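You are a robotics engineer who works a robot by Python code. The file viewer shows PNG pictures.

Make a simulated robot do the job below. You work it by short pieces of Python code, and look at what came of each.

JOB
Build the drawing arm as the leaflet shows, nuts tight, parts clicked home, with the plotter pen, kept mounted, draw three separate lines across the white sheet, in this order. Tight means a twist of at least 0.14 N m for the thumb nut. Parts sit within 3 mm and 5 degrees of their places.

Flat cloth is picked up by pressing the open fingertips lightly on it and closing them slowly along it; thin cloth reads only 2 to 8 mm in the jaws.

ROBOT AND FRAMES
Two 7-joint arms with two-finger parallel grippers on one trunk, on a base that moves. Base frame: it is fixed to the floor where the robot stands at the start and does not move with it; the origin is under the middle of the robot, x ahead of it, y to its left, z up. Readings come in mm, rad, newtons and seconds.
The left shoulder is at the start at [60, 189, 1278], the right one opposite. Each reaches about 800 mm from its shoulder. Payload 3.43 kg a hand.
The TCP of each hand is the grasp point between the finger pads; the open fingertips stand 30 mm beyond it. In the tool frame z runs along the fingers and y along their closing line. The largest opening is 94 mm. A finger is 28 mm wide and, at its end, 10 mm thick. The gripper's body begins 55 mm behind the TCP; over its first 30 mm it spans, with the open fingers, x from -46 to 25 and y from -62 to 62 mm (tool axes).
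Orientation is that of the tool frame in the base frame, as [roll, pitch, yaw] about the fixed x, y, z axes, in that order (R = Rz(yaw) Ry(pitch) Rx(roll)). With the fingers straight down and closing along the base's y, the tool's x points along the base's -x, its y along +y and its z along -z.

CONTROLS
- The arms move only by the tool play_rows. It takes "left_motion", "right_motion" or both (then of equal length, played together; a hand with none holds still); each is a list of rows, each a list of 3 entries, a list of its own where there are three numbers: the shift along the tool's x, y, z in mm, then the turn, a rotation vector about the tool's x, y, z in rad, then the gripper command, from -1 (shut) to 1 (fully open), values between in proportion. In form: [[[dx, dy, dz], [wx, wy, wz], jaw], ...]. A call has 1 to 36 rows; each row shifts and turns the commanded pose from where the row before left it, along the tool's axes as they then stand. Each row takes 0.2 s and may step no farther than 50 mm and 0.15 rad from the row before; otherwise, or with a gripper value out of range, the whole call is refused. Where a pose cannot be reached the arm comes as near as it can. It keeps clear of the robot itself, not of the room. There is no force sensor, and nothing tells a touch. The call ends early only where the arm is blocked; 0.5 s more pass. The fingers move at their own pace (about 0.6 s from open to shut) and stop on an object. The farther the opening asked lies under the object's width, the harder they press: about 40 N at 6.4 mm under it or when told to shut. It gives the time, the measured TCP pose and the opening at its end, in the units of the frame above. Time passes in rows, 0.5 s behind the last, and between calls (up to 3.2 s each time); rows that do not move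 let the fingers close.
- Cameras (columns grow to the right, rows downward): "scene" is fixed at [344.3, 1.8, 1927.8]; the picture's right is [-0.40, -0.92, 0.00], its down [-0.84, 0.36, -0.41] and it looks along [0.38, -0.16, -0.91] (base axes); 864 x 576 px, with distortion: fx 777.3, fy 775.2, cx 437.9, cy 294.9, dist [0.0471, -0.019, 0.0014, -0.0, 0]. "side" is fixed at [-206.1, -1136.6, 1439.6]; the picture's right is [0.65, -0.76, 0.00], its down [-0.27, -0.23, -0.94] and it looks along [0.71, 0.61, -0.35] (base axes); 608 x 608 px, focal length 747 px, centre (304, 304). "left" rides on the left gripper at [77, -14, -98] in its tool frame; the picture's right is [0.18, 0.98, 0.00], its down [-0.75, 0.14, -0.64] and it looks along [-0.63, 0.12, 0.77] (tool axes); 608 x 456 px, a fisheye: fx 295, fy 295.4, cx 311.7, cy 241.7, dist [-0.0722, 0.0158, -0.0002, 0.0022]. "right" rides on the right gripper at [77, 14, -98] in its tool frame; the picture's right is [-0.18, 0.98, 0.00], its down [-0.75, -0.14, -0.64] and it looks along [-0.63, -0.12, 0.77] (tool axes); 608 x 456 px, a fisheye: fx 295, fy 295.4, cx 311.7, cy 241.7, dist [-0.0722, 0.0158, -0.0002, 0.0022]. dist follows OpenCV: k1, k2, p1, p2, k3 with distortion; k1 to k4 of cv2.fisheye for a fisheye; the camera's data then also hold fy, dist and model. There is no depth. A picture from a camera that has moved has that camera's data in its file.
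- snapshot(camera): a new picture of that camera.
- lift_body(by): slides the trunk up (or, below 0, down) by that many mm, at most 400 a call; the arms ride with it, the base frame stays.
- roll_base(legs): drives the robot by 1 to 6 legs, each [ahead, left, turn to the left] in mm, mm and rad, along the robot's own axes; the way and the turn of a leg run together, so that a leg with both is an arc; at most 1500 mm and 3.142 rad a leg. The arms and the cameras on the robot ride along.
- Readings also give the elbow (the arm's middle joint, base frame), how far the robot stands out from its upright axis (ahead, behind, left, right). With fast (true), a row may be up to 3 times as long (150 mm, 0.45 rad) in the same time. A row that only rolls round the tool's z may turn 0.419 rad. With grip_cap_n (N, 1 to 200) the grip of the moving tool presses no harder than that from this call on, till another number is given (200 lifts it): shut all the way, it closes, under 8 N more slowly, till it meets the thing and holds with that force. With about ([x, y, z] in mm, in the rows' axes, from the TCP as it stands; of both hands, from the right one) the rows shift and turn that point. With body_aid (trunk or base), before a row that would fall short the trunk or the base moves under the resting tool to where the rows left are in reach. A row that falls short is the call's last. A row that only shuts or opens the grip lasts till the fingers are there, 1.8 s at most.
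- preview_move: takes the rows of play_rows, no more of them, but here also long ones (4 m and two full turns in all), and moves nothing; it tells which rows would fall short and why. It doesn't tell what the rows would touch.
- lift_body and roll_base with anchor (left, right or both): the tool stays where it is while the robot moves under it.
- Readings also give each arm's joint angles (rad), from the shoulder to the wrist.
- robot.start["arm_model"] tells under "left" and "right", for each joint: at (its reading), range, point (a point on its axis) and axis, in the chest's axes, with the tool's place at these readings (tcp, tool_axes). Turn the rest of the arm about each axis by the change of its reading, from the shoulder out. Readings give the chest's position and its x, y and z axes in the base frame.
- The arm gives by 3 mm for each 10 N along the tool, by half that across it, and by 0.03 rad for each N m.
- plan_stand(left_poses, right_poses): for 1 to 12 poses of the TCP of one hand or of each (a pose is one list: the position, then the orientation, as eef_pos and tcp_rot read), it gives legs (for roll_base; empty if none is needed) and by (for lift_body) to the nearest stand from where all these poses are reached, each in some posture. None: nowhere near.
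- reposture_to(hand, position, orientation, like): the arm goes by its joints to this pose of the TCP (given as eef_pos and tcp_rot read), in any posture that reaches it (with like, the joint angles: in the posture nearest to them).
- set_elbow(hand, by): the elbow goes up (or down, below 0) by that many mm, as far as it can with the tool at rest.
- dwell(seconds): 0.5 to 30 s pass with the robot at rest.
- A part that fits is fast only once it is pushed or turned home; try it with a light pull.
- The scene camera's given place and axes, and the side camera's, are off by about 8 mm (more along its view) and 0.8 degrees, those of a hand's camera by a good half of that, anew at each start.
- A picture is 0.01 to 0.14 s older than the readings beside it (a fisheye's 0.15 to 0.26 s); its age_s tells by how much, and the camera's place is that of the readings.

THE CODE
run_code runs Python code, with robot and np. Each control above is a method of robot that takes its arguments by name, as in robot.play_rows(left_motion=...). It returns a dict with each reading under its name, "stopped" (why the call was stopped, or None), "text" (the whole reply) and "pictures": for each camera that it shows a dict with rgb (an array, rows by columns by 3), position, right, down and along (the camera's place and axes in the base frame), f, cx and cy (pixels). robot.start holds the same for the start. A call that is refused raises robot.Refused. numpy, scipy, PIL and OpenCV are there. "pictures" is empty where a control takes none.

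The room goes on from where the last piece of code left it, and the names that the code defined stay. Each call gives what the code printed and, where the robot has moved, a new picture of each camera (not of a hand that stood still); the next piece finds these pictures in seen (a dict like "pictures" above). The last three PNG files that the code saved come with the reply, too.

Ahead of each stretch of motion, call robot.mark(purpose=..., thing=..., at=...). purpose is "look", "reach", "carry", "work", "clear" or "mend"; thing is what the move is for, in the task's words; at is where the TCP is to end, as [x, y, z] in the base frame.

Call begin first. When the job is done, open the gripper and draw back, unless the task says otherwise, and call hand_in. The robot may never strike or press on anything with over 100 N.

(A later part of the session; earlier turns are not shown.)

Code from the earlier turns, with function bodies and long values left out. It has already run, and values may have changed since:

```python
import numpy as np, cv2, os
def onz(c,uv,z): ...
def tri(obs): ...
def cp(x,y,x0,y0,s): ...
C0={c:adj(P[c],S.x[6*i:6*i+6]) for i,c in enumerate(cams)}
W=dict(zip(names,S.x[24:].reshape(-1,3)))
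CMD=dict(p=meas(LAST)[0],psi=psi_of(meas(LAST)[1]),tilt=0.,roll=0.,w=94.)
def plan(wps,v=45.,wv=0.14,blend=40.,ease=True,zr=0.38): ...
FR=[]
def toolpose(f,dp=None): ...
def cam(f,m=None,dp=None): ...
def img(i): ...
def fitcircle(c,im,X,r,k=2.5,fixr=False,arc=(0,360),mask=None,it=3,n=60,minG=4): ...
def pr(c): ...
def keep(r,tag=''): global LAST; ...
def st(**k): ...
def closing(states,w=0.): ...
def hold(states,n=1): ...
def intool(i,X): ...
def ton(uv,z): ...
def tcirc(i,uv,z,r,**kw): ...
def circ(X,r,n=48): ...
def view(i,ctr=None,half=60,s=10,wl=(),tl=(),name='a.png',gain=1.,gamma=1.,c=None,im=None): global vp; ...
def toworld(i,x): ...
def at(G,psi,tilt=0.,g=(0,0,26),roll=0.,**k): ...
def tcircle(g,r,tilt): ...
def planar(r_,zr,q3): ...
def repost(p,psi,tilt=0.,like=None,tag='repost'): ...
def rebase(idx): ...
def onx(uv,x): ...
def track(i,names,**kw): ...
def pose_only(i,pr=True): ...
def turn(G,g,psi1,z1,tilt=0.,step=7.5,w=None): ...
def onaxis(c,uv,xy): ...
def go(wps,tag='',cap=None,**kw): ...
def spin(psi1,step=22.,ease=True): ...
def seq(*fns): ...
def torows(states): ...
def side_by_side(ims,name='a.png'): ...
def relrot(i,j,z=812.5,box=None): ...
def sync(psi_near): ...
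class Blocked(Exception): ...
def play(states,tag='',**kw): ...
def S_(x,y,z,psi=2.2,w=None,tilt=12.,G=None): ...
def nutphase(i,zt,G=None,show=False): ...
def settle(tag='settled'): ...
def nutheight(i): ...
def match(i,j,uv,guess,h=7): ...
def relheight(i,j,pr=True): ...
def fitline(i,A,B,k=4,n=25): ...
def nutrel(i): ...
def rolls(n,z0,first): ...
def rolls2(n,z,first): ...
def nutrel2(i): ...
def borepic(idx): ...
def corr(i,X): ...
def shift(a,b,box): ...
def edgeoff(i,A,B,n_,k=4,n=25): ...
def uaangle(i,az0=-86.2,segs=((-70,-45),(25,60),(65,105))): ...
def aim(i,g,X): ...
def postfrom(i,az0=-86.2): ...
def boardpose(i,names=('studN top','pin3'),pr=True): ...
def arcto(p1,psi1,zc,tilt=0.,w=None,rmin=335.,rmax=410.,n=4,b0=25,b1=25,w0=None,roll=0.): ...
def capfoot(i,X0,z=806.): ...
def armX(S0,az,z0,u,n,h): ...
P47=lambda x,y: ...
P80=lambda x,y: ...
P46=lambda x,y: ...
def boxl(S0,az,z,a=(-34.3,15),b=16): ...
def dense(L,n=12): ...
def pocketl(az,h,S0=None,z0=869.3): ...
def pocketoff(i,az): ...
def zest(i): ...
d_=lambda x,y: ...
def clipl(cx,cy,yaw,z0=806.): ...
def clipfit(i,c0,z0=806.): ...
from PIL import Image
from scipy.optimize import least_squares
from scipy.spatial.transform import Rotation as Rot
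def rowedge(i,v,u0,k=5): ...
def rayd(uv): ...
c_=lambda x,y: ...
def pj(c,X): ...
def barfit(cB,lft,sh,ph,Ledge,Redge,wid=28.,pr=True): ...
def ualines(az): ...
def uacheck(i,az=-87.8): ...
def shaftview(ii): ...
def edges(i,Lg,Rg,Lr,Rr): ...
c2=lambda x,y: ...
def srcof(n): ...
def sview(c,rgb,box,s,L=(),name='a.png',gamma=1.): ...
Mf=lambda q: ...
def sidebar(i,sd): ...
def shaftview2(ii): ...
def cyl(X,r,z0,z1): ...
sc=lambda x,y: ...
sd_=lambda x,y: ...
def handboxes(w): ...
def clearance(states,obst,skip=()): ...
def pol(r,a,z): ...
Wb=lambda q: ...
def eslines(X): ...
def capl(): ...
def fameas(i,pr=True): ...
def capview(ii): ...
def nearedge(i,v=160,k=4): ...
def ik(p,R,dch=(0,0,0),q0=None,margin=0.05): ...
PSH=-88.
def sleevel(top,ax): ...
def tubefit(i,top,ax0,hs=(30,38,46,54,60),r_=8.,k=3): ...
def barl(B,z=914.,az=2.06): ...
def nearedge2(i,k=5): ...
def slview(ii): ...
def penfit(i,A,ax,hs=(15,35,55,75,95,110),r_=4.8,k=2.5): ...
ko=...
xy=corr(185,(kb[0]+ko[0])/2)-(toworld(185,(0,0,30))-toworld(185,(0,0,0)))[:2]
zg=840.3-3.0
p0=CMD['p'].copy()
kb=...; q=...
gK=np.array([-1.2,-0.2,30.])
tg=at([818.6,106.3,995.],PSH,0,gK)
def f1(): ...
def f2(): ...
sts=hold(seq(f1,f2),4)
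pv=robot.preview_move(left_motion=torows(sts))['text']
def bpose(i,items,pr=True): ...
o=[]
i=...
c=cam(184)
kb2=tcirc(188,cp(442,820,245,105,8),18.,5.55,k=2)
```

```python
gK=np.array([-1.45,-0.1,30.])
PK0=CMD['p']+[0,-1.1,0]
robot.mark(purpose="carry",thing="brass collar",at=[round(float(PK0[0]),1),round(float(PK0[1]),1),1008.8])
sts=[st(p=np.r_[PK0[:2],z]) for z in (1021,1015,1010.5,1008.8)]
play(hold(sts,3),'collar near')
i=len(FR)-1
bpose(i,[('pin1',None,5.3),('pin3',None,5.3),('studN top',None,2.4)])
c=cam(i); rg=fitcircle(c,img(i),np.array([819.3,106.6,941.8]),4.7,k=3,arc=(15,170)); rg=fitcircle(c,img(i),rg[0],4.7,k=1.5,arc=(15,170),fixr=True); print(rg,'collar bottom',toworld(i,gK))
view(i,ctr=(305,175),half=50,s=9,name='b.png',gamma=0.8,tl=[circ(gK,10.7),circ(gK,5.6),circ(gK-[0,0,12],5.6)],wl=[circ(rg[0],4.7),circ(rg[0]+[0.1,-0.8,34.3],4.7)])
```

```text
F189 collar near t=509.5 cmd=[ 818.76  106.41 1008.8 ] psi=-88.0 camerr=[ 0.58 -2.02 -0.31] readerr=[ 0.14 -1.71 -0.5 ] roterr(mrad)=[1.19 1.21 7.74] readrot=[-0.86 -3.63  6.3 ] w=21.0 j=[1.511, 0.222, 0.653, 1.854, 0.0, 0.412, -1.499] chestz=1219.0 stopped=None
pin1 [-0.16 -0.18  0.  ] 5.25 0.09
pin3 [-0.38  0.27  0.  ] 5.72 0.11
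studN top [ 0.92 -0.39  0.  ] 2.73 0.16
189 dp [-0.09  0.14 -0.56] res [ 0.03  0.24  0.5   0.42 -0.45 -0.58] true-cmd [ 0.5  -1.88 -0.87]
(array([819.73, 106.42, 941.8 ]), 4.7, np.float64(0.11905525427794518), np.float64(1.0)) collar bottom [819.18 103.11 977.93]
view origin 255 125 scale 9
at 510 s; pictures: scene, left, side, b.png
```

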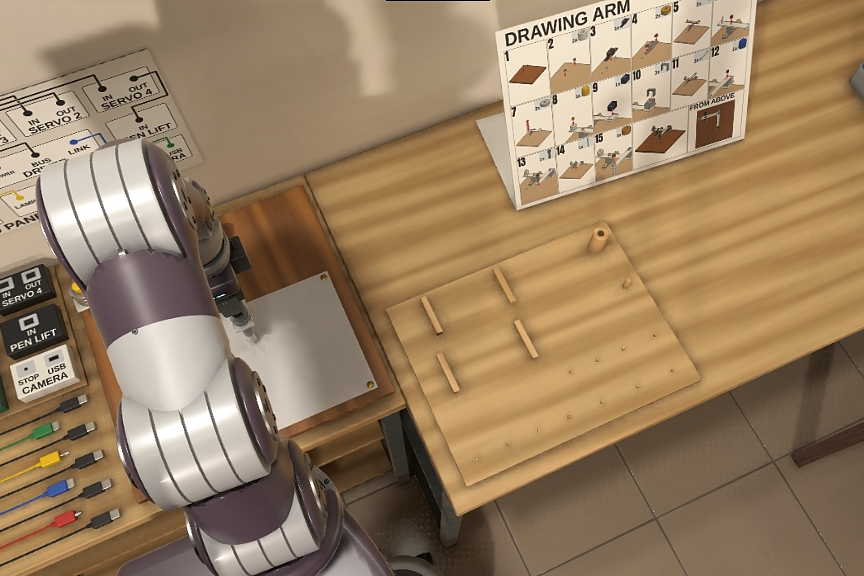

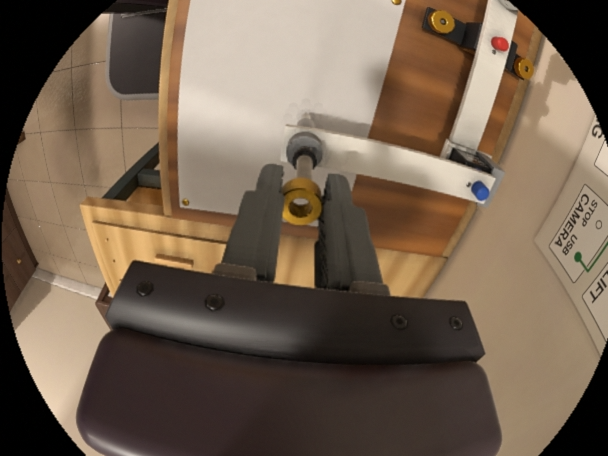

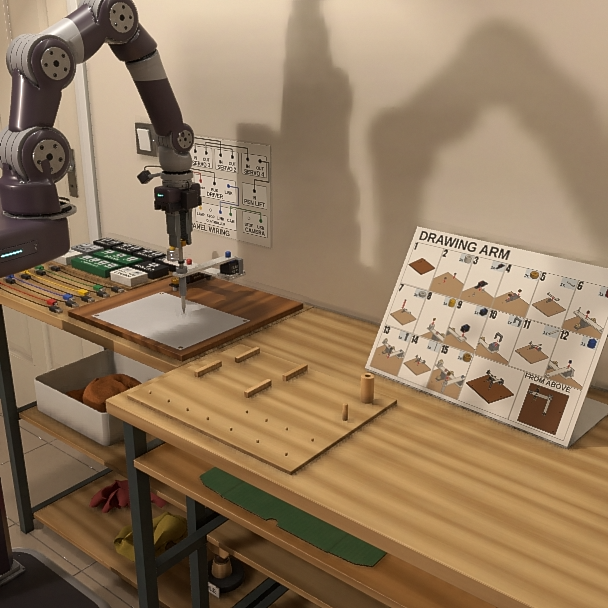

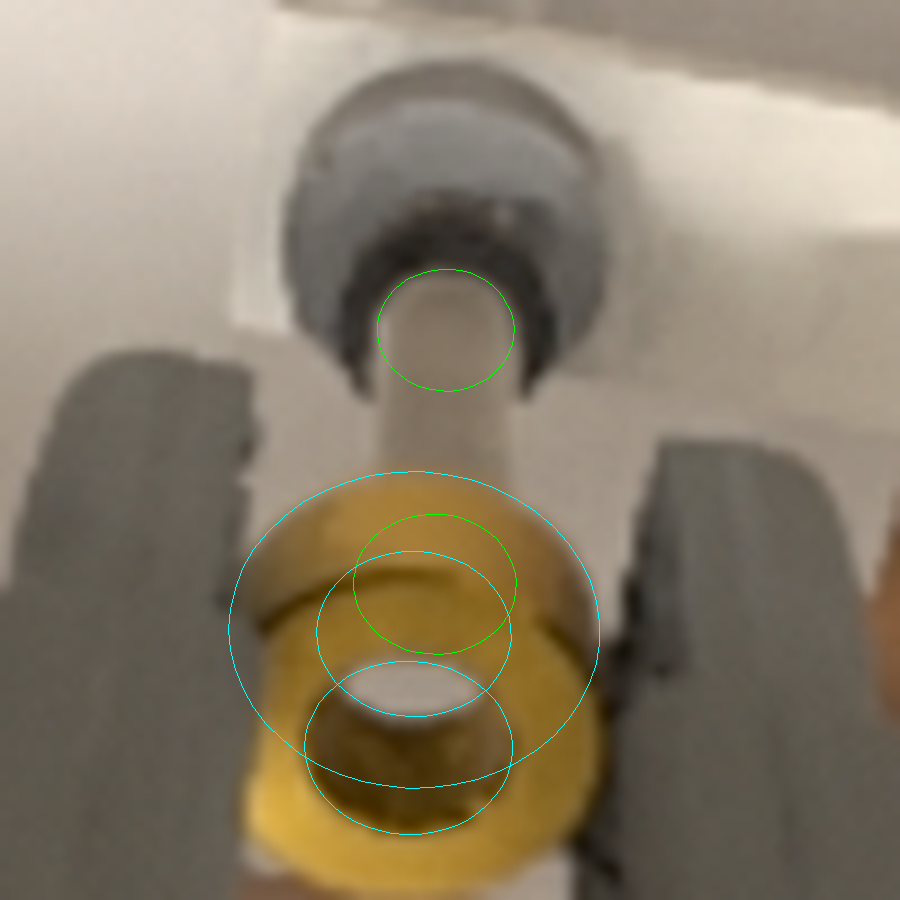

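```python
PK0=CMD['p']+[1.1,2.1,0]
robot.mark(purpose="carry",thing="brass collar",at=[round(float(x),1) for x in PK0])
play(hold([st(p=CMD['p']+[0.6,1.2,0]),st(p=PK0)],3),'collar centred')
def kmeas(i):
    bpose(i,[('pin1',None,5.3),('pin3',None,5.3),('studN top',None,2.4)],pr=False)
    c=cam(i); rg=fitcircle(c,img(i),np.array([819.5,106.5,941.8]),4.7,k=3,arc=(15,170)); rg=fitcircle(c,img(i),rg[0],4.7,k=1.5,arc=(15,170),fixr=True)
    print(i,'ring',np.round(rg[0],2),'collar bottom',np.round(toworld(i,gK),2),'true-cmd',np.round(toolpose(FR[i])[0]-FR[i]['cmd']['p'],2))
    view(i,ctr=(305,175),half=50,s=9,name='b.png',gamma=0.8,tl=[circ(gK,10.7),circ(gK,5.6),circ(gK-[0,0,12],5.6)],wl=[circ(rg[0],4.7),circ(rg[0]+[0.5,-0.8,34.3],4.7)])
kmeas(len(FR)-1)
```

```text
F190 collar centred t=510.6 cmd=[ 819.86  108.51 1008.8 ] psi=-88.0 camerr=[-2.22 -2.45  1.11] readerr=[ 0.74 -2.31  1.6 ] roterr(mrad)=[1.1  0.42 6.63] readrot=[-0.86 -3.63  6.3 ] w=21.0 j=[1.518, 0.222, 0.653, 1.852, 0.0, 0.414, -1.508] chestz=1219.0 stopped=None
190 ring [819.3  106.73 941.8 ] collar bottom [819.3  105.81 978.46] true-cmd [-0.51 -1.28 -0.34]
view origin 255 125 scale 9
at 511 s; pictures: scene, side, b.png
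```

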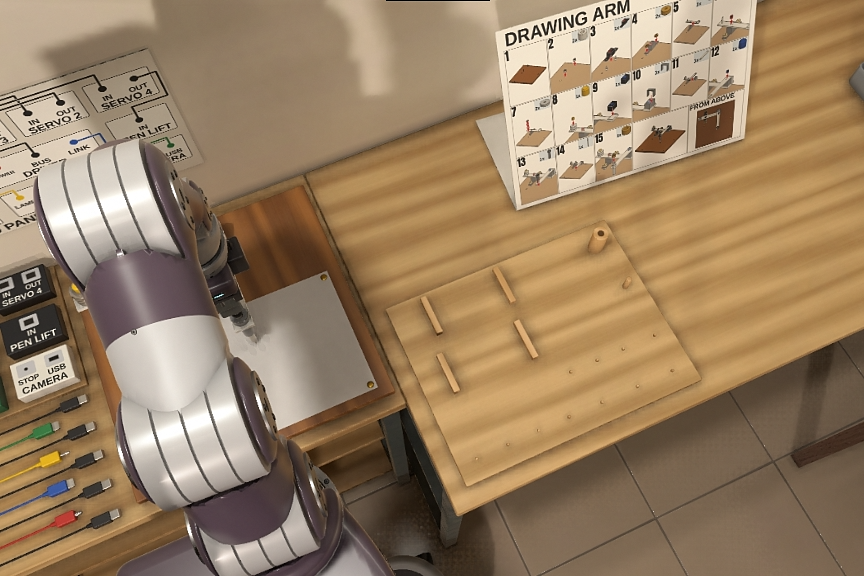

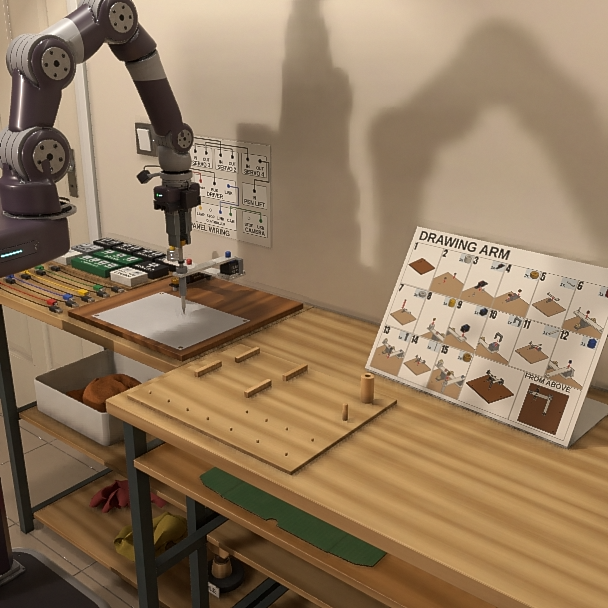

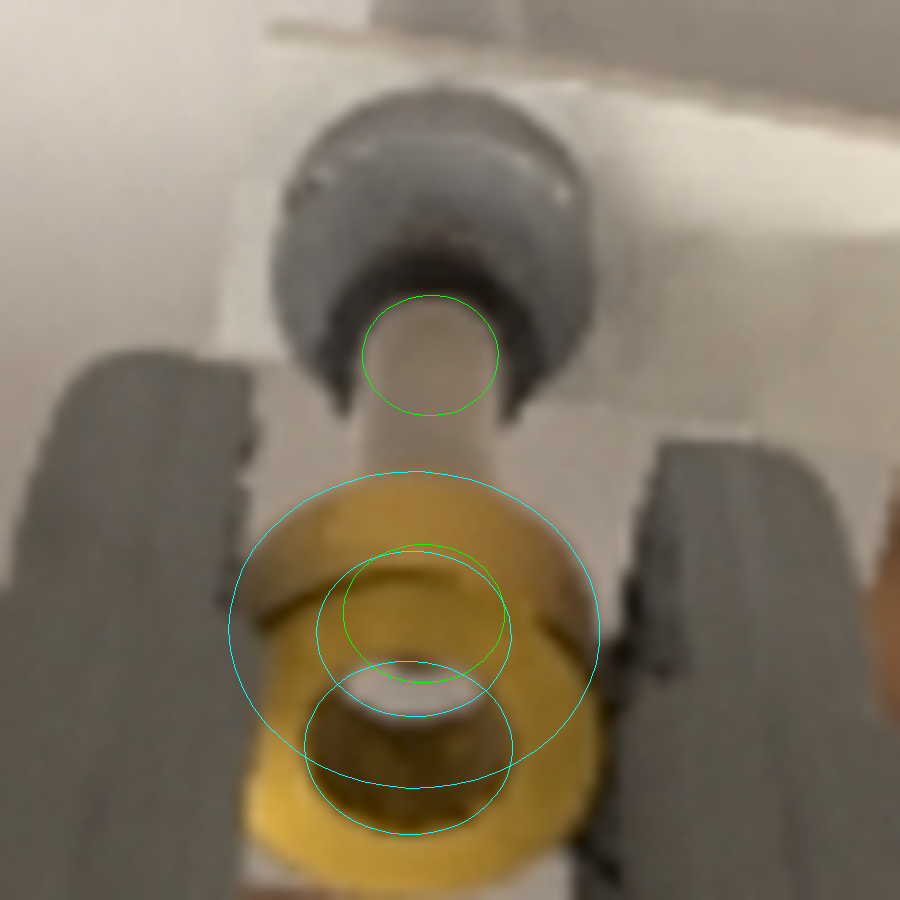

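```python
for i in range(90,108):
    f=FR[i]; print(i,f['tag'].ljust(20),'cmd z %.1f'%f['cmd']['p'][2],'read-cmd %.1f'%(f['p'][2]-f['cmd']['p'][2]),'est-cmd %.1f'%(toolpose(f)[0][2]-f['cmd']['p'][2]))
PK0=CMD['p']+[0.4,0.2,0]
robot.mark(purpose="carry",thing="brass collar",at=[round(float(PK0[0]),1),round(float(PK0[1]),1),973])
play(hold([st(p=np.r_[PK0[:2],z]) for z in (1008,1006.3,1004,1002)],2),'collar started')
i=len(FR)-1
ez=((toolpose(FR[i])[0][2]-CMD['p'][2])+(FR[i]['p'][2]-CMD['p'][2]))/2-0.6; print('z err',ez)
view(i,ctr=(305,185),half=40,s=8,name='a.png',gamma=0.8)
if ez<1.8:
    play(hold([st(p=np.r_[PK0[:2]+np.array([-0.4,0.6])*u,z]) for z,u in ((998,0.1),(991,0.35),(983,0.65),(977,0.9),(974,1),(973.2,1))],2),'collar down')
    kmeas(len(FR)-1) if False else view(len(FR)-1,ctr=(305,185),half=50,s=9,name='b.png',gamma=0.8)
```

```text
90 over w1              cmd z 864.0 read-cmd 1.5 est-cmd -0.6
91 grip w1              cmd z 838.0 read-cmd 2.0 est-cmd 0.4
92 w1 over post         cmd z 947.2 read-cmd 2.8 est-cmd 1.9
93 w1 on post           cmd z 926.0 read-cmd 2.1 est-cmd 0.2
94 w1 seated            cmd z 897.5 read-cmd 4.4 est-cmd 5.0
95 w1 pull              cmd z 903.5 read-cmd 0.9 est-cmd 0.8
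96 w1 down              cmd z 901.0 read-cmd 1.4 est-cmd 1.7
97 over w2              cmd z 864.0 read-cmd -0.2 est-cmd -0.4
98 grip w2              cmd z 837.8 read-cmd -0.3 est-cmd 1.8
99 w2 over post         cmd z 945.8 read-cmd 0.8 est-cmd 1.5
100 w2 on post           cmd z 929.5 read-cmd 1.3 est-cmd 1.0
101 w2 seated            cmd z 908.0 read-cmd 4.1 est-cmd 2.8
102 over w3              cmd z 864.6 read-cmd -0.1 est-cmd -1.2
103 grip w3              cmd z 838.9 read-cmd -0.8 est-cmd 0.1
104 w3 over post         cmd z 946.0 read-cmd 2.6 est-cmd 2.3
105 w3 near post         cmd z 936.5 read-cmd 1.4 est-cmd 1.2
106 w3 on post           cmd z 928.0 read-cmd 1.7 est-cmd 1.2
107 w3 seated            cmd z 916.2 read-cmd 4.6 est-cmd 4.6
F191 collar started t=511.9 cmd=[ 820.26  108.71 1002.  ] psi=-88.0 camerr=[-0.29 -1.7   0.27] readerr=[ 1.84 -1.41  1.2 ] roterr(mrad)=[1.55 0.42 7.  ] readrot=[-0.94 -1.63  6.3 ] w=21.0 j=[1.52, 0.243, 0.661, 1.84, 0.0, 0.398, -1.508] chestz=1219.0 stopped=None
z err 0.13743297756908535
view origin 265 145 scale 8
F192 collar down t=513.6 cmd=[819.86 109.31 973.2 ] psi=-88.0 camerr=[-1.24 -2.22  0.81] readerr=[ 0.34 -2.01  0.7 ] roterr(mrad)=[ 1.32 -0.4   6.7 ] readrot=[-0.86 -3.63  6.3 ] w=21.0 j=[1.522, 0.311, 0.702, 1.808, 0.0, 0.319, -1.51] chestz=1219.0 stopped=None
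view origin 255 135 scale 9
at 514 s; pictures: scene, left, side, a.png, b.png
```

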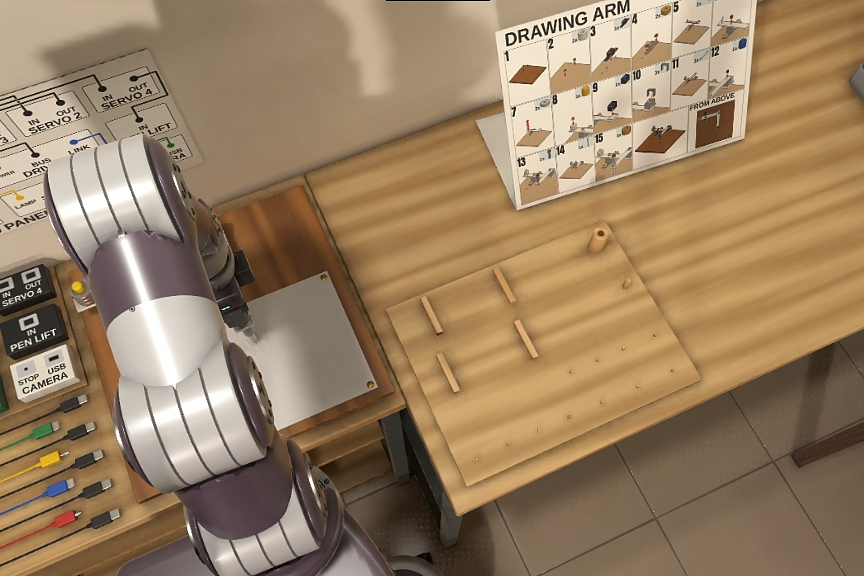

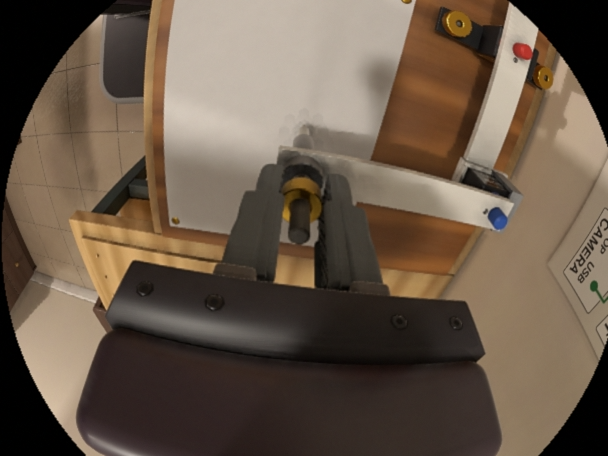

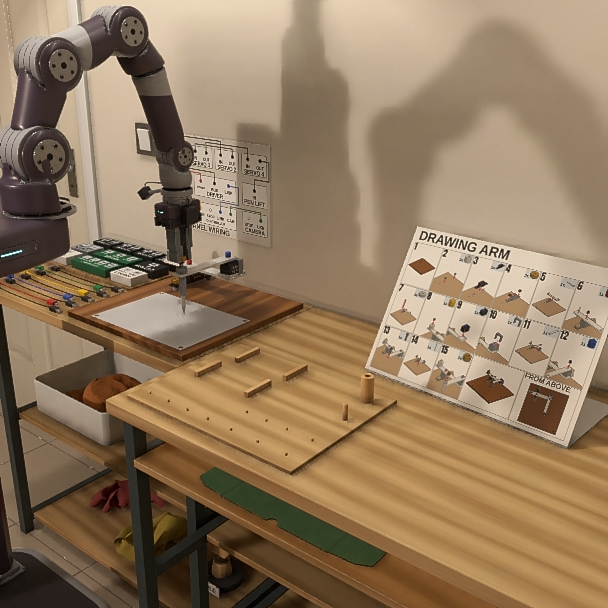

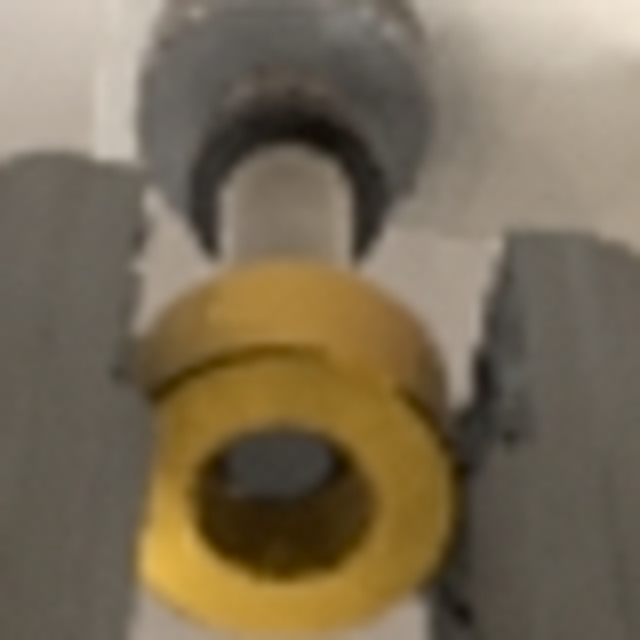

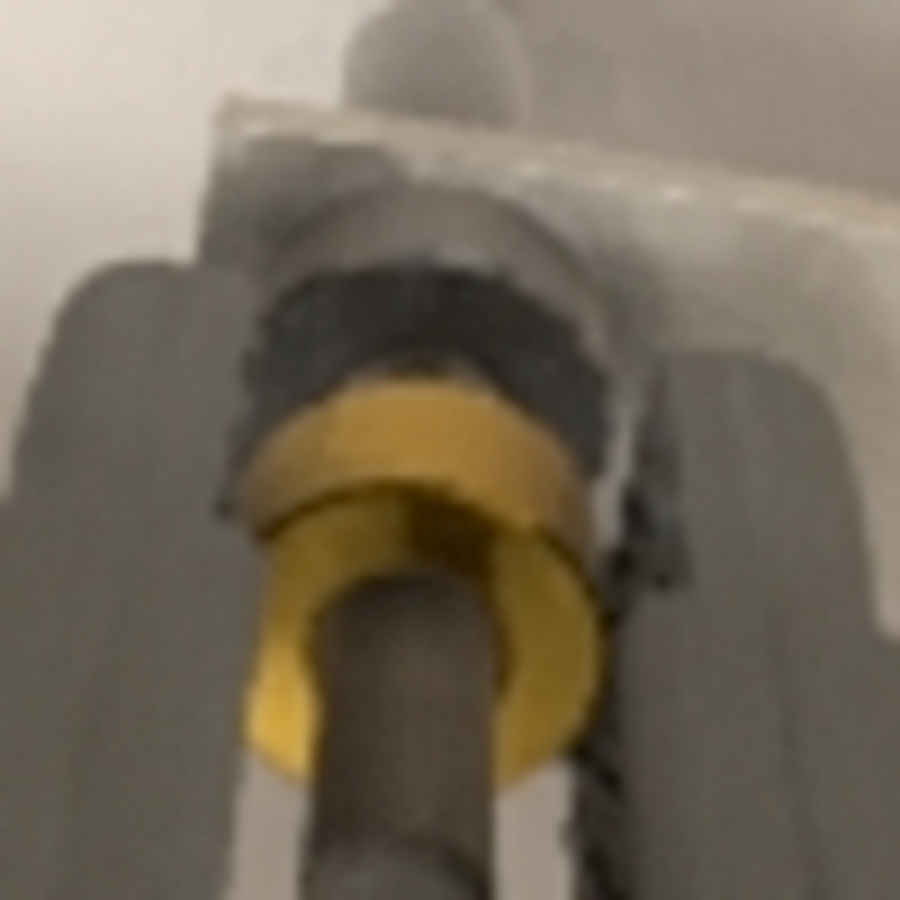

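```python
for i in list(range(0,30))+list(range(118,133)):
    f=FR[i]
    try: print(i,f['tag'].ljust(22),'cmd',np.round(f['cmd']['p'],1),'read-cmd',np.round(f['p']-f['cmd']['p'],1),'est-cmd',np.round(toolpose(f)[0]-f['cmd']['p'],1),f['w'])
    except Exception as e: print(i,f['tag'],e)
for i in range(92,108):
    f=FR[i]; print(i,f['tag'].ljust(14),'cmd',np.round(f['cmd']['p'],1),'read',np.round(f['p']-f['cmd']['p'],1),'est',np.round(toolpose(f)[0]-f['cmd']['p'],1),'rot',np.round(Rot.from_matrix(f['R']@f['cmd']['R'].T).as_rotvec()*1000,1),f['w'])
ims=[]
for i in (93,94,95,96,101,107):
    view(i,ctr=(303,205),half=45,s=6,name='a.png',gamma=0.8); ims.append(Image.open('a.png').copy())
im=Image.new('RGB',(1620,1080))
for k,I in enumerate(ims): im.paste(I,(540*(k%3),540*(k//3)))
im.save('a.png')
```

```text
0 stand                  cmd [ 405.  -264.7 1009.2] read-cmd [0. 0. 0.] est-cmd [-0.2 -1.7 -0.2] 94.0
1 over sp1               cmd [ 610.5 -304.   935. ] read-cmd [ 1.4 -0.3 -1. ] est-cmd [ 0.5 -0.3 -1.8] 31.9
2 above sp1              cmd [ 612.  -301.5  862. ] read-cmd [ 0.5 -0.4  1.3] est-cmd [ 0.2 -0.1  0.9] 31.9
3 grip sp1               cmd [ 611.1 -301.3  839.3] read-cmd [ 0.1 -0.3  2.2] est-cmd [-0.4 -1.1  1.5] 14.9
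4 near studs             cmd [965. 205. 915.] read-cmd [ 3.  -0.3  1.9] est-cmd [1.8 0.3 1.2] 14.9
5 over studN             cmd [915.  245.2 898. ] read-cmd [ 0.  -1.5  2.6] est-cmd [ 1.3 -1.5  0.9] 14.9
6 sp1 on tip             cmd [915.5 246.8 866. ] read-cmd [ 0.4 -1.2  1.8] est-cmd [-0.5 -1.1  2.2] 14.8
7 sp1 down               cmd [915.5 246.8 845.8] read-cmd [0.5 0.7 1.6] est-cmd [-0.3 -0.6  1. ] 26.4
8 above sp2              cmd [ 698.8 -169.9  863.4] read-cmd [-0.7 -1.5  0.8] est-cmd [-1.  -0.6  0.5] 26.4
9 grip sp2               cmd [ 700.1 -169.   839.2] read-cmd [ 1.8 -0.3  2.1] est-cmd [-0.4 -0.5  1. ] 15.2
10 over studF             cmd [1022.9  249.4  892.3] read-cmd [ 3.4 -1.6  2.4] est-cmd [ 1.8 -0.1  1.2] 15.2
11 sp2 on tip             cmd [1021.8  249.   865.3] read-cmd [2.2 0.3 1.9] est-cmd [ 0.6 -1.4  0.1] 15.2
12 sp2 down               cmd [1021.8  249.   846.9] read-cmd [ 0.9 -1.8  0.8] est-cmd [-0.1 -2.2  0.9] 27.4
13 above servo            cmd [ 574.5 -190.   905. ] read-cmd [ 0.2 -1.1 -1.6] est-cmd [-0.9 -1.7 -1.2] 66.2
14 repost                 cmd [ 575.  -190.6  912. ] read-cmd [-1.   0.6 -0.1] est-cmd [-2.4  0.2 -0.3] 66.2
15 astride servo          cmd [ 575.5 -190.8  851. ] read-cmd [-1.9  0.2 -0.8] est-cmd [-3.1  0.2 -1. ] 60.1
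16 grip servo             cmd [ 575.1 -190.6  851. ] read-cmd [ 0.4 -0.9  0.6] est-cmd [-0.3 -0.4  0.3] 49.0
17 over studs             cmd [972.7 246.6 928. ] read-cmd [-0.1  0.3 -0.1] est-cmd [ 0.4  1.5 -0. ] 49.0
18 servo on tips          cmd [972.  246.6 882.6] read-cmd [ 1.3  1.5 -0.7] est-cmd [-0.9  0.8  0.3] 49.0
19 servo down             cmd [972.  246.6 868.3] read-cmd [ 0.6 -0.7 -0.9] est-cmd [-0.6 -0.  -0.9] 60.0
20 above nutA             cmd [ 560.6 -421.   866. ] read-cmd [ 0.6 -1.4  1. ] est-cmd [-1.3 -1.4  0.5] 36.1
21 grip nutA              cmd [ 561.3 -419.3  840.9] read-cmd [ 0.6 -1.2  0.7] est-cmd [-0.4  0.   0.2] 24.1
22 over studN nut         cmd [917.9 244.4 907.7] read-cmd [ 0.8 -1.   2.3] est-cmd [1.2 0.3 2.5] 24.1
23 nut on tip             cmd [916.8 244.7 870.2] read-cmd [-0.  -0.7  1.1] est-cmd [ 0.3 -0.   0.7] 24.1
24 nut lower              cmd [916.8 244.7 864.2] read-cmd [1.3 0.3 5. ] est-cmd [0.6 0.4 4.7] 24.1
25 nutA 180               cmd [914.  245.4 865.2] read-cmd [1.3 0.5 1.1] est-cmd [ 0.  -2.7  0.3] 22.6
26 nutA 360               cmd [918.8 245.5 862.2] read-cmd [-1.3 -0.7  3.3] est-cmd [-0.6 -0.6  2.9] 22.6
27 nutA 480               cmd [915.  243.1 863. ] read-cmd [1.6 1.3 2. ] est-cmd [-0.4 -0.4  2.5] 22.6
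28 pull nutA              cmd [915.  243.1 868.5] read-cmd [ 1.7  1.3 -3.4] est-cmd [ 0.8  0.7 -4.4] 22.6
29 unwound                cmd [916.  245.1 862.5] read-cmd [-0.1  1.3  0.9] est-cmd [-0.1  0.7  2.4] 29.2
118 over elbow servo       cmd [ 691.8 -226.2  896. ] read-cmd [-0.2  1.4  0.8] est-cmd [-1.3  0.6 -1.3] 64.0
119 grip elbow servo       cmd [ 691.3 -227.   857. ] read-cmd [1.  0.6 2. ] est-cmd [-1.1  0.5  0.8] 48.8
120 servo over pocket      cmd [976.1 111.4 947.5] read-cmd [-0.3  1.   0.6] est-cmd [-2.2  0.6 -0.3] 48.8
121 servo in walls         cmd [975.9 111.5 923.3] read-cmd [-0.1  0.6  0.9] est-cmd [-0.4  1.8  0.9] 48.8
122 servo pressed          cmd [975.9 111.5 916.8] read-cmd [-1.3  1.5  4.9] est-cmd [-2.3  1.6  5.2] 48.8
123 servo pull             cmd [975.9 111.5 923. ] read-cmd [0.5 1.5 0.1] est-cmd [-1.   2.7 -1. ] 48.8
124 over clip              cmd [ 540.  -480.2  886.1] read-cmd [ 2.4 -1.8 -0. ] est-cmd [ 0.4 -2.3 -0.2] 54.0
125 grip clip              cmd [ 540.8 -478.6  861. ] read-cmd [ 1.4 -0.6  0.2] est-cmd [-0.1 -1.1 -1.2] 40.5
126 clip over servo        cmd [987.6 110.  970.4] read-cmd [ 0.6 -0.6 -0.5] est-cmd [-0.7 -0.4 -0.8] 40.5
127 clip near              cmd [987.4 111.4 960.5] read-cmd [-1.2  2.3  3.1] est-cmd [-2.2  0.6  1.1] 40.5
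128 clip down              cmd [988.8 111.1 928.5] read-cmd [-0.8  1.2  1. ] est-cmd [-2.   0.9  0.5] 40.5
129 clip pressed           cmd [988.4 110.8 917.8] read-cmd [-0.1  0.3  6.3] est-cmd [-1.2 -0.   6.9] 40.5
130 clip pull              cmd [988.4 110.8 926.3] read-cmd [-0.1  0.1  3.2] est-cmd [-0.6  0.6  0.7] 40.5
131 clip pressed 2         cmd [987.8 111.1 914.5] read-cmd [-0.   1.3 10.5] est-cmd [-1.2  0.6  9.9] 40.5
132 clip pull 2            cmd [987.8 111.1 926.2] read-cmd [-1.   2.7 -0.7] est-cmd [-1.5  0.1 -0.7] 40.5
92 w1 over post   cmd [959.  304.3 947.2] read [-3.   0.6  2.8] est [-2.5  1.   1.9] rot [1.5 2.9 1.3] 29.1
93 w1 on post     cmd [960.6 303.3 926. ] read [-2.3 -0.9  2.1] est [-2.2  1.1  0.2] rot [1.5 2.9 3.3] 29.1
94 w1 seated      cmd [960.6 303.3 897.5] read [-2.   1.   4.4] est [-1.9  0.5  5. ] rot [1.9 2.  1.3] 29.1
95 w1 pull        cmd [960.6 303.3 903.5] read [-0.3  0.6  0.9] est [-1.5  1.   0.8] rot [1.5 2.9 3.3] 29.1
96 w1 down        cmd [960.6 303.3 901. ] read [-1.2  1.4  1.4] est [-1.8  0.8  1.7] rot [1.5 2.9 3.3] 29.1
97 over w2        cmd [ 673.6 -311.   864. ] read [ 0.1 -1.3 -0.2] est [-1.8 -0.  -0.4] rot [3.9 2.8 3.8] 43.0
98 grip w2        cmd [ 675.6 -309.3  837.8] read [ 0.8 -0.  -0.3] est [-0.8  0.3  1.8] rot [ 2.  -0.5  3.8] 30.1
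99 w2 over post   cmd [958.5 302.4 945.8] read [-1.2  1.9  0.8] est [-1.1  2.2  1.5] rot [-2.8 -2.4  0.3] 30.1
100 w2 on post     cmd [958.6 301.3 929.5] read [-2.1  2.4  1.3] est [-2.4  1.6  1. ] rot [-1.9 -2.   0.3] 30.1
101 w2 seated      cmd [959.1 301.5 908. ] read [-1.4  2.   4.1] est [-1.4  1.6  2.8] rot [-1.1 -3.8  0.3] 30.1
102 over w3        cmd [ 641.4 -443.7  864.6] read [ 0.5  0.3 -0.1] est [ 0.3  0.3 -1.2] rot [-2.1 -3.5  2.3] 43.3
103 grip w3        cmd [ 643.  -443.3  838.9] read [ 0.3  0.  -0.8] est [ 0.6 -1.1  0.1] rot [ 2.2 -0.9  2.2] 28.8
104 w3 over post   cmd [959.4 301.8 946. ] read [2.1 0.5 2.6] est [0.5 2.2 2.3] rot [-0.5 -0.4  5.2] 28.8
105 w3 near post   cmd [957.  301.1 936.5] read [-0.   1.8  1.4] est [-1.4  1.2  1.2] rot [-0.5 -0.4  5.2] 28.8
106 w3 on post     cmd [958.9 302.  928. ] read [0.1 1.2 1.7] est [-1.9  1.   1.2] rot [-0.5 -0.4  5.2] 28.8
107 w3 seated      cmd [959.2 302.2 916.2] read [-0.7  1.5  4.6] est [-2.1  1.4  4.6] rot [-0.5 -2.7  5.1] 28.8
view origin 258 160 scale 6
view origin 258 160 scale 6
view origin 258 160 scale 6
view origin 258 160 scale 6
view origin 258 160 scale 6
view origin 258 160 scale 6
at 514 s; pictures: a.png
```

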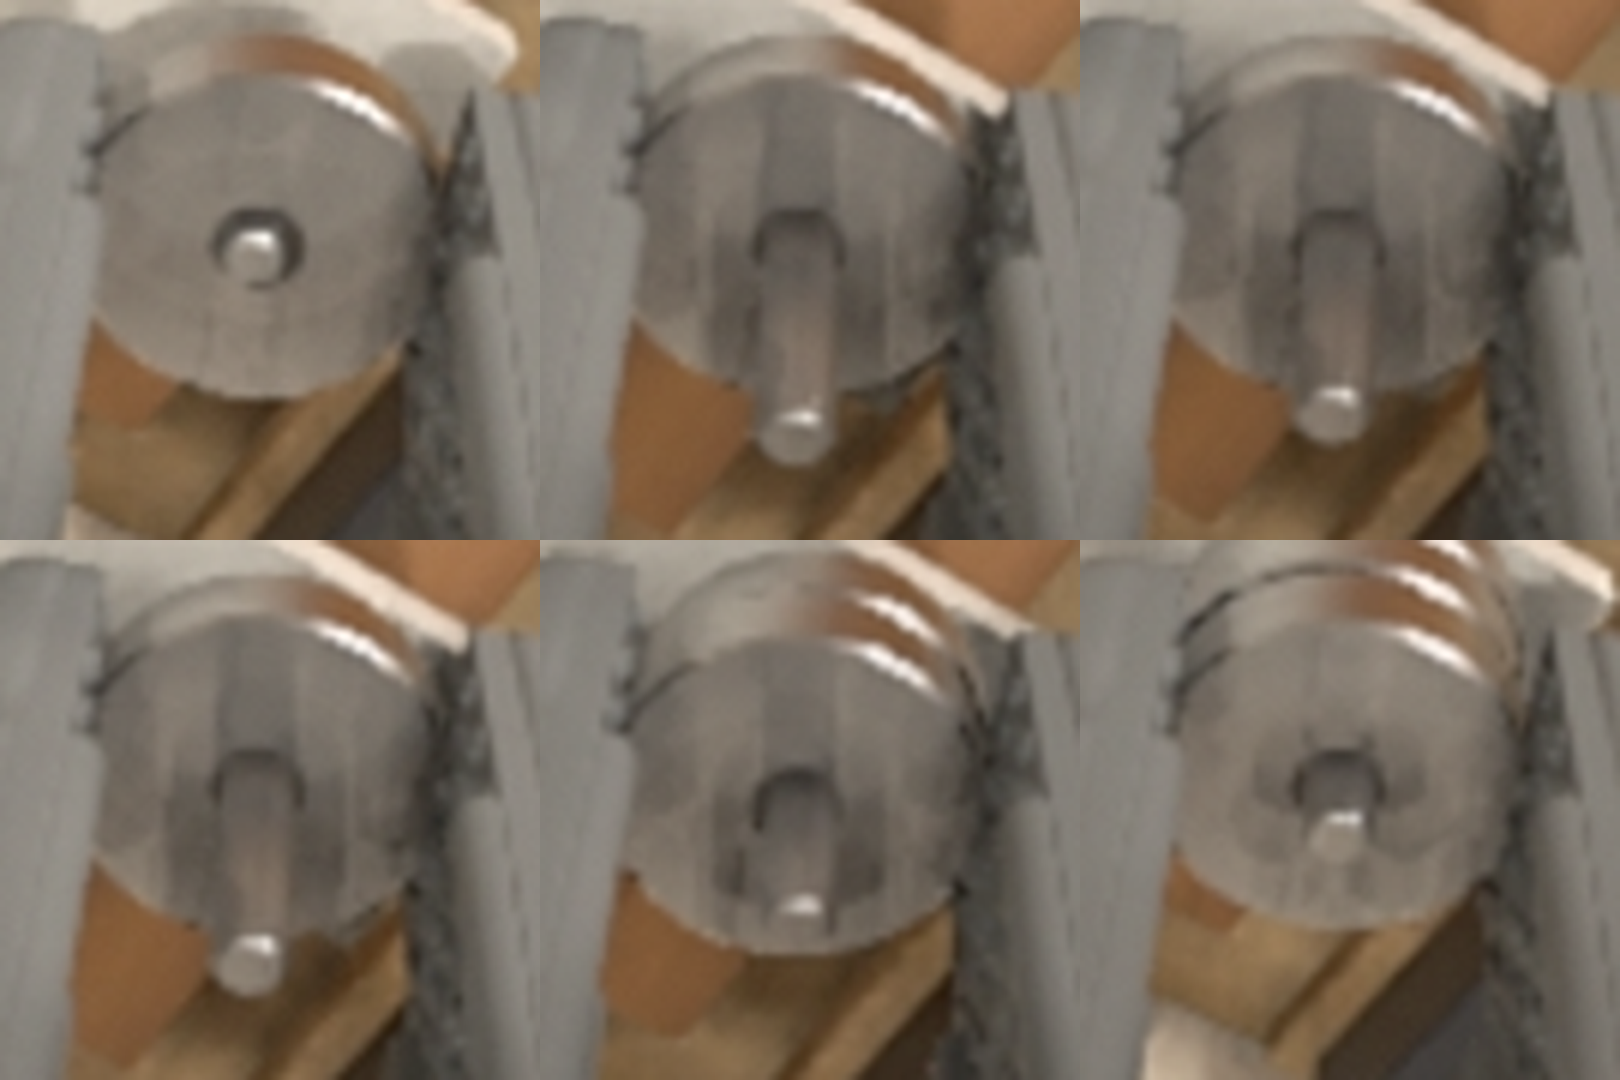

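```python
PK1=CMD['p'].copy()
robot.mark(purpose="work",thing="brass collar",at=[round(float(PK1[0]),1),round(float(PK1[1]),1),972.2])
play(hold([st(p=np.r_[PK1[:2],z]) for z in (972,970.3,968.7,967.6)],3),'collar pressed')
i1=len(FR)-1
play(hold([st(p=np.r_[PK1[:2],z]) for z in (969.5,972,974,975.2)],3),'collar pull')
i2=len(FR)-1
def kview(ii):
    ims=[]
    for i in ii:
        view(i,ctr=(303,195),half=55,s=5,name='b.png',gamma=0.7); ims.append(Image.open('b.png').copy())
    im=Image.new('RGB',(550*len(ims),550))
    for k,I in enumerate(ims): im.paste(I,(550*k,0))
    im.save('b.png')
def pentop(i): return [round(float(edges(img(i),np.array([[u,243.]]),np.array([[0,1.]]),8)[0][0,1]),2) for u in (297,299,301)]
print([pentop(k) for k in (192,i1,i2)])
kview((192,i1,i2))
```

```text
F193 collar pressed t=515.1 cmd=[819.86 109.31 967.6 ] psi=-88.0 camerr=[-0.32 -1.75  4.58] readerr=[ 0.14 -2.41  5.8 ] roterr(mrad)=[-0.24 -3.32  8.39] readrot=[-2.82 -4.7   7.3 ] w=21.0 j=[1.522, 0.316, 0.702, 1.803, 0.003, 0.316, -1.513] chestz=1218.6 stopped=None
F194 collar pull t=516.6 cmd=[819.86 109.31 975.2 ] psi=-88.0 camerr=[-0.73 -2.85  1.59] readerr=[-0.26 -1.61  1.1 ] roterr(mrad)=[ 0.23 -0.35  5.48] readrot=[-0.02  0.59  8.3 ] w=21.0 j=[1.52, 0.305, 0.696, 1.812, 0.0, 0.326, -1.508] chestz=1219.6 stopped=None
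[[243.88, 244.0, 243.62], [245.25, 245.12, 244.62], [239.62, 242.62, 239.75]]
view origin 248 140 scale 5
view origin 248 140 scale 5
view origin 248 140 scale 5
at 517 s; pictures: scene, side, b.png
```

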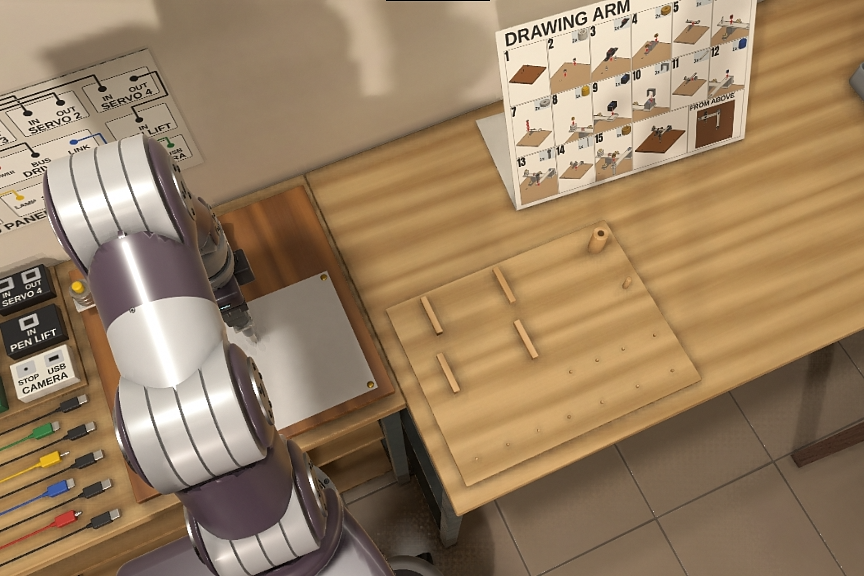

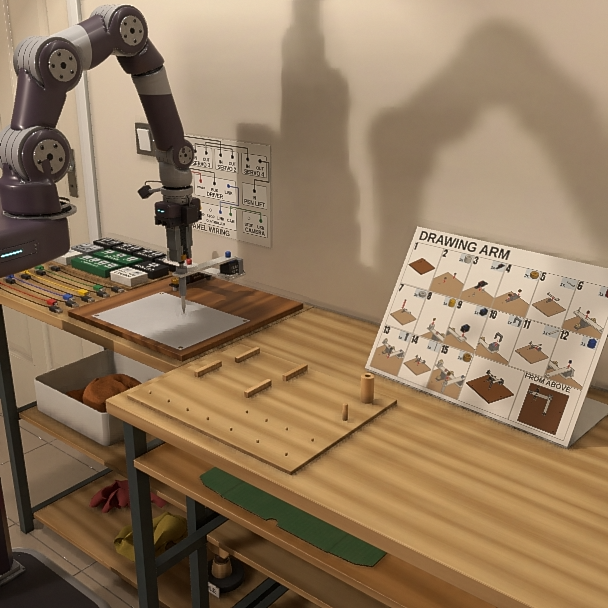

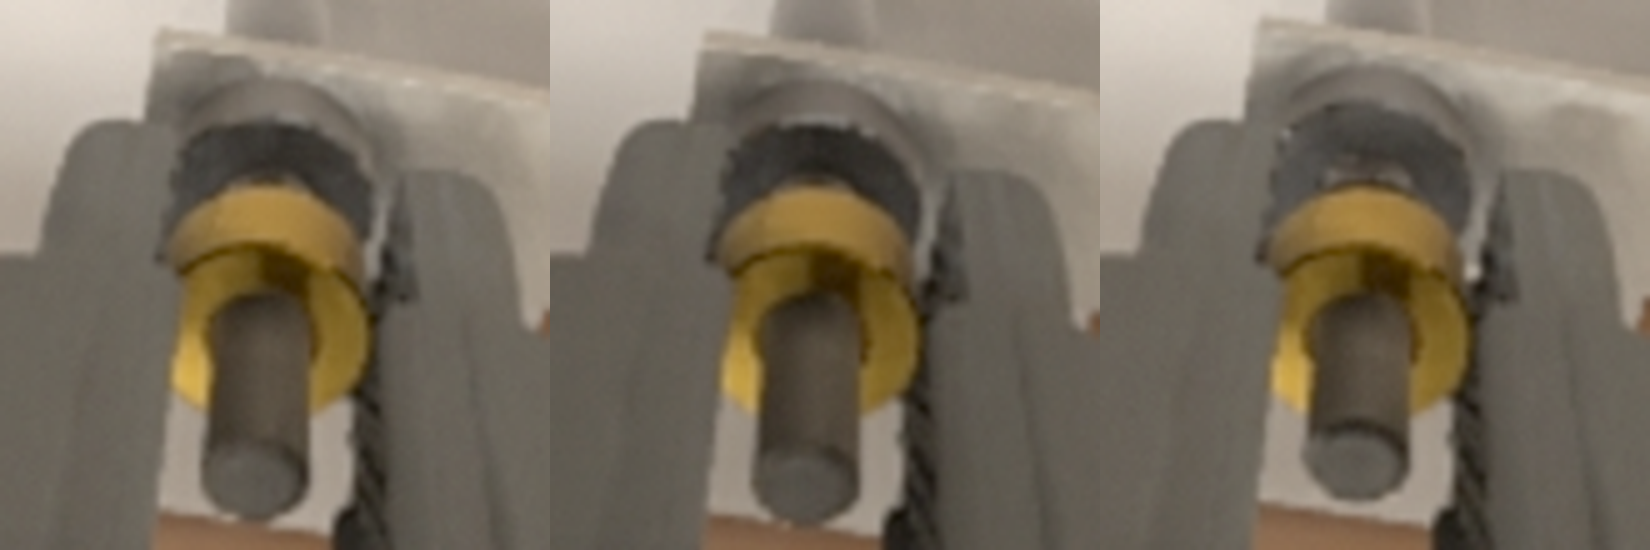

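```python
robot.mark(purpose="work",thing="brass collar",at=[round(float(PK1[0]),1),round(float(PK1[1]),1),972.2])
play(hold([st(p=np.r_[PK1[:2],z]) for z in (973.5,971,968.5,966,964)],3),'collar pressed 2')
i1=len(FR)-1
play(hold([st(p=np.r_[PK1[:2],z]) for z in (966.5,969.5,972,973.5,974.2)],3),'collar pull 2')
i2=len(FR)-1
print([pentop(k) for k in (193,i1,i2)])
kview((193,i1,i2))
```

```text
F195 collar pressed 2 t=518.3 cmd=[819.86 109.31 964.  ] psi=-88.0 camerr=[ 0.24 -3.09  4.66] readerr=[ 1.24 -2.71  5.7 ] roterr(mrad)=[ 0.42 -5.37  7.86] readrot=[-0.78 -5.63  7.3 ] w=21.0 j=[1.52, 0.328, 0.705, 1.796, 0.002, 0.309, -1.511] chestz=1218.7 stopped=None
F196 collar pull 2 t=520.0 cmd=[819.86 109.31 974.2 ] psi=-88.0 camerr=[-0.73 -2.34  1.43] readerr=[-0.06 -1.51  0.2 ] roterr(mrad)=[1.98 1.29 7.71] readrot=[-0.1   2.59  7.3 ] w=21.0 j=[1.52, 0.307, 0.7, 1.812, 0.0, 0.323, -1.508] chestz=1219.4 stopped=None
[[245.25, 245.12, 244.62], [236.5, 250.5, 236.88], [242.38, 242.12, 242.12]]
view origin 248 140 scale 5
view origin 248 140 scale 5
view origin 248 140 scale 5
at 520 s; pictures: scene, side, b.png
```

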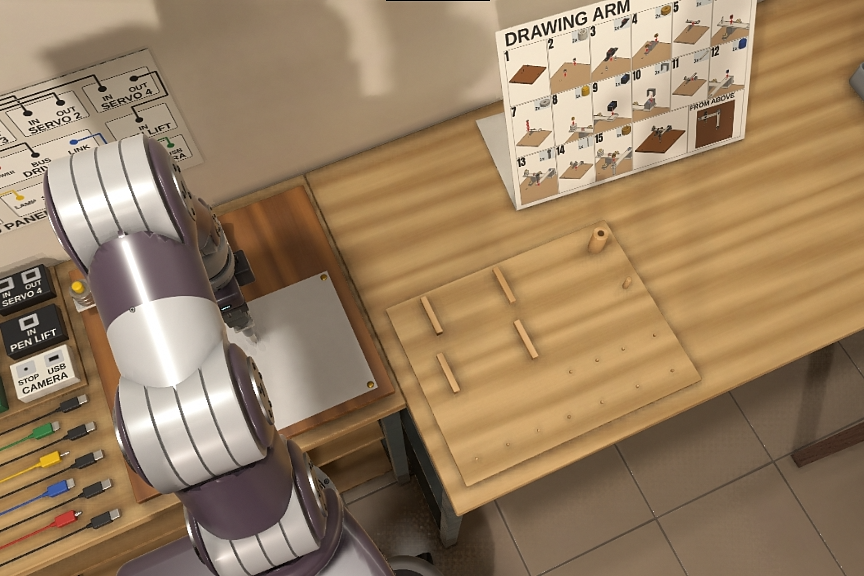

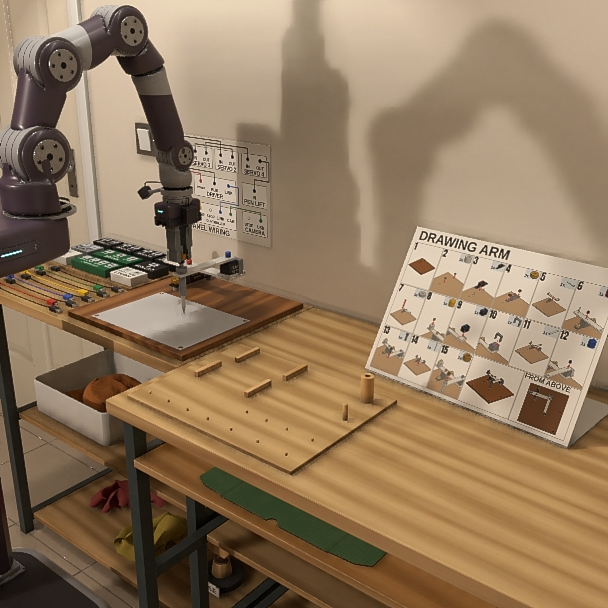

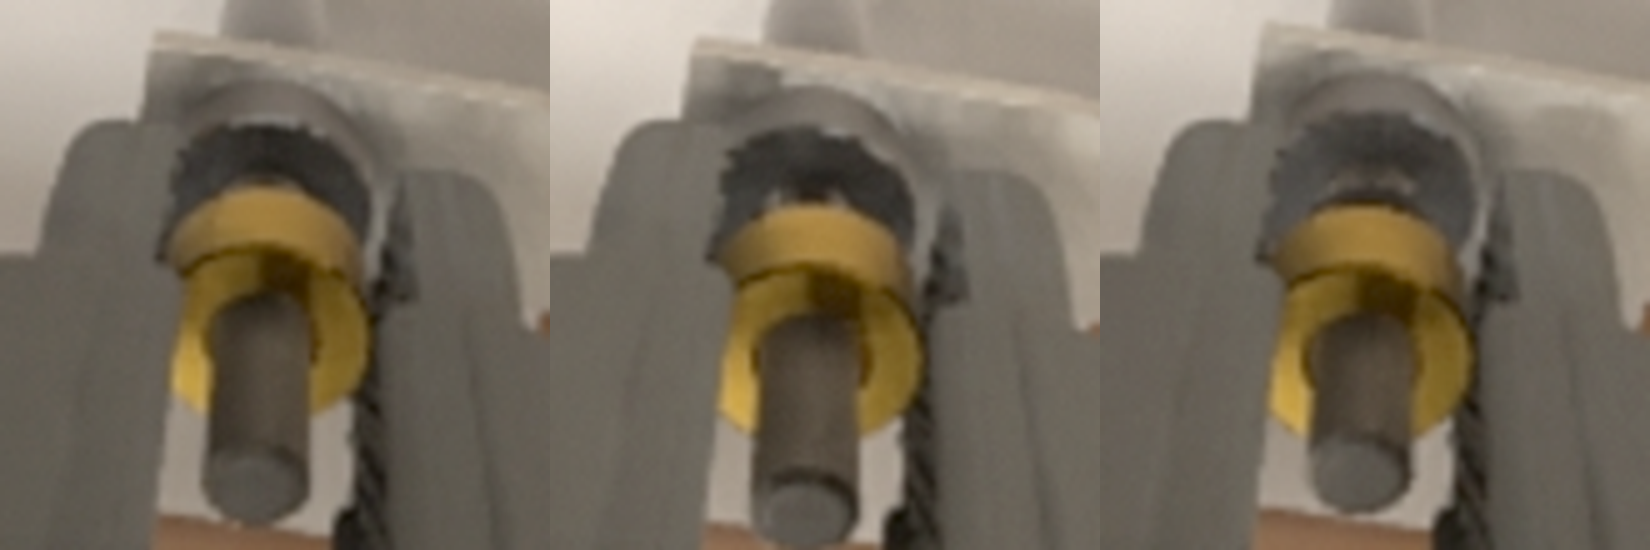

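```python
robot.mark(purpose="work",thing="brass collar",at=[round(float(PK1[0]),1),round(float(PK1[1]),1),968.6])
play(hold([st(p=np.r_[PK1[:2],z]) for z in (973.5,971.5,969,966.5,964,961.8,960)],3),'collar pressed 3',grip_cap_n=55)
i1=len(FR)-1
play(hold([st(p=np.r_[PK1[:2],z]) for z in (962.5,965.5,968,969.6,970.4)],3),'collar pull 3')
i2=len(FR)-1
kview((195,i1,i2))
```

```text
F197 collar pressed 3 t=522.1 cmd=[819.86 109.31 960.  ] psi=-88.0 camerr=[ 0.3  -2.1   8.34] readerr=[ 0.74 -2.21  9.5 ] roterr(mrad)=[-0.56 -5.74  6.85] readrot=[-1.72 -7.66  4.3 ] w=20.8 j=[1.52, 0.328, 0.707, 1.796, 0.003, 0.304, -1.515] chestz=1218.5 stopped=None
F198 collar pull 3 t=523.8 cmd=[819.86 109.31 970.4 ] psi=-88.0 camerr=[ 0.83 -2.83  0.78] readerr=[ 0.34 -2.81  0.6 ] roterr(mrad)=[-0.74 -1.28  6.46] readrot=[ 0.1  -2.59  7.3 ] w=20.8 j=[1.522, 0.319, 0.703, 1.803, 0.005, 0.314, -1.515] chestz=1218.1 stopped=None
view origin 248 140 scale 5
view origin 248 140 scale 5
view origin 248 140 scale 5
at 524 s; pictures: scene, left, side, b.png
```

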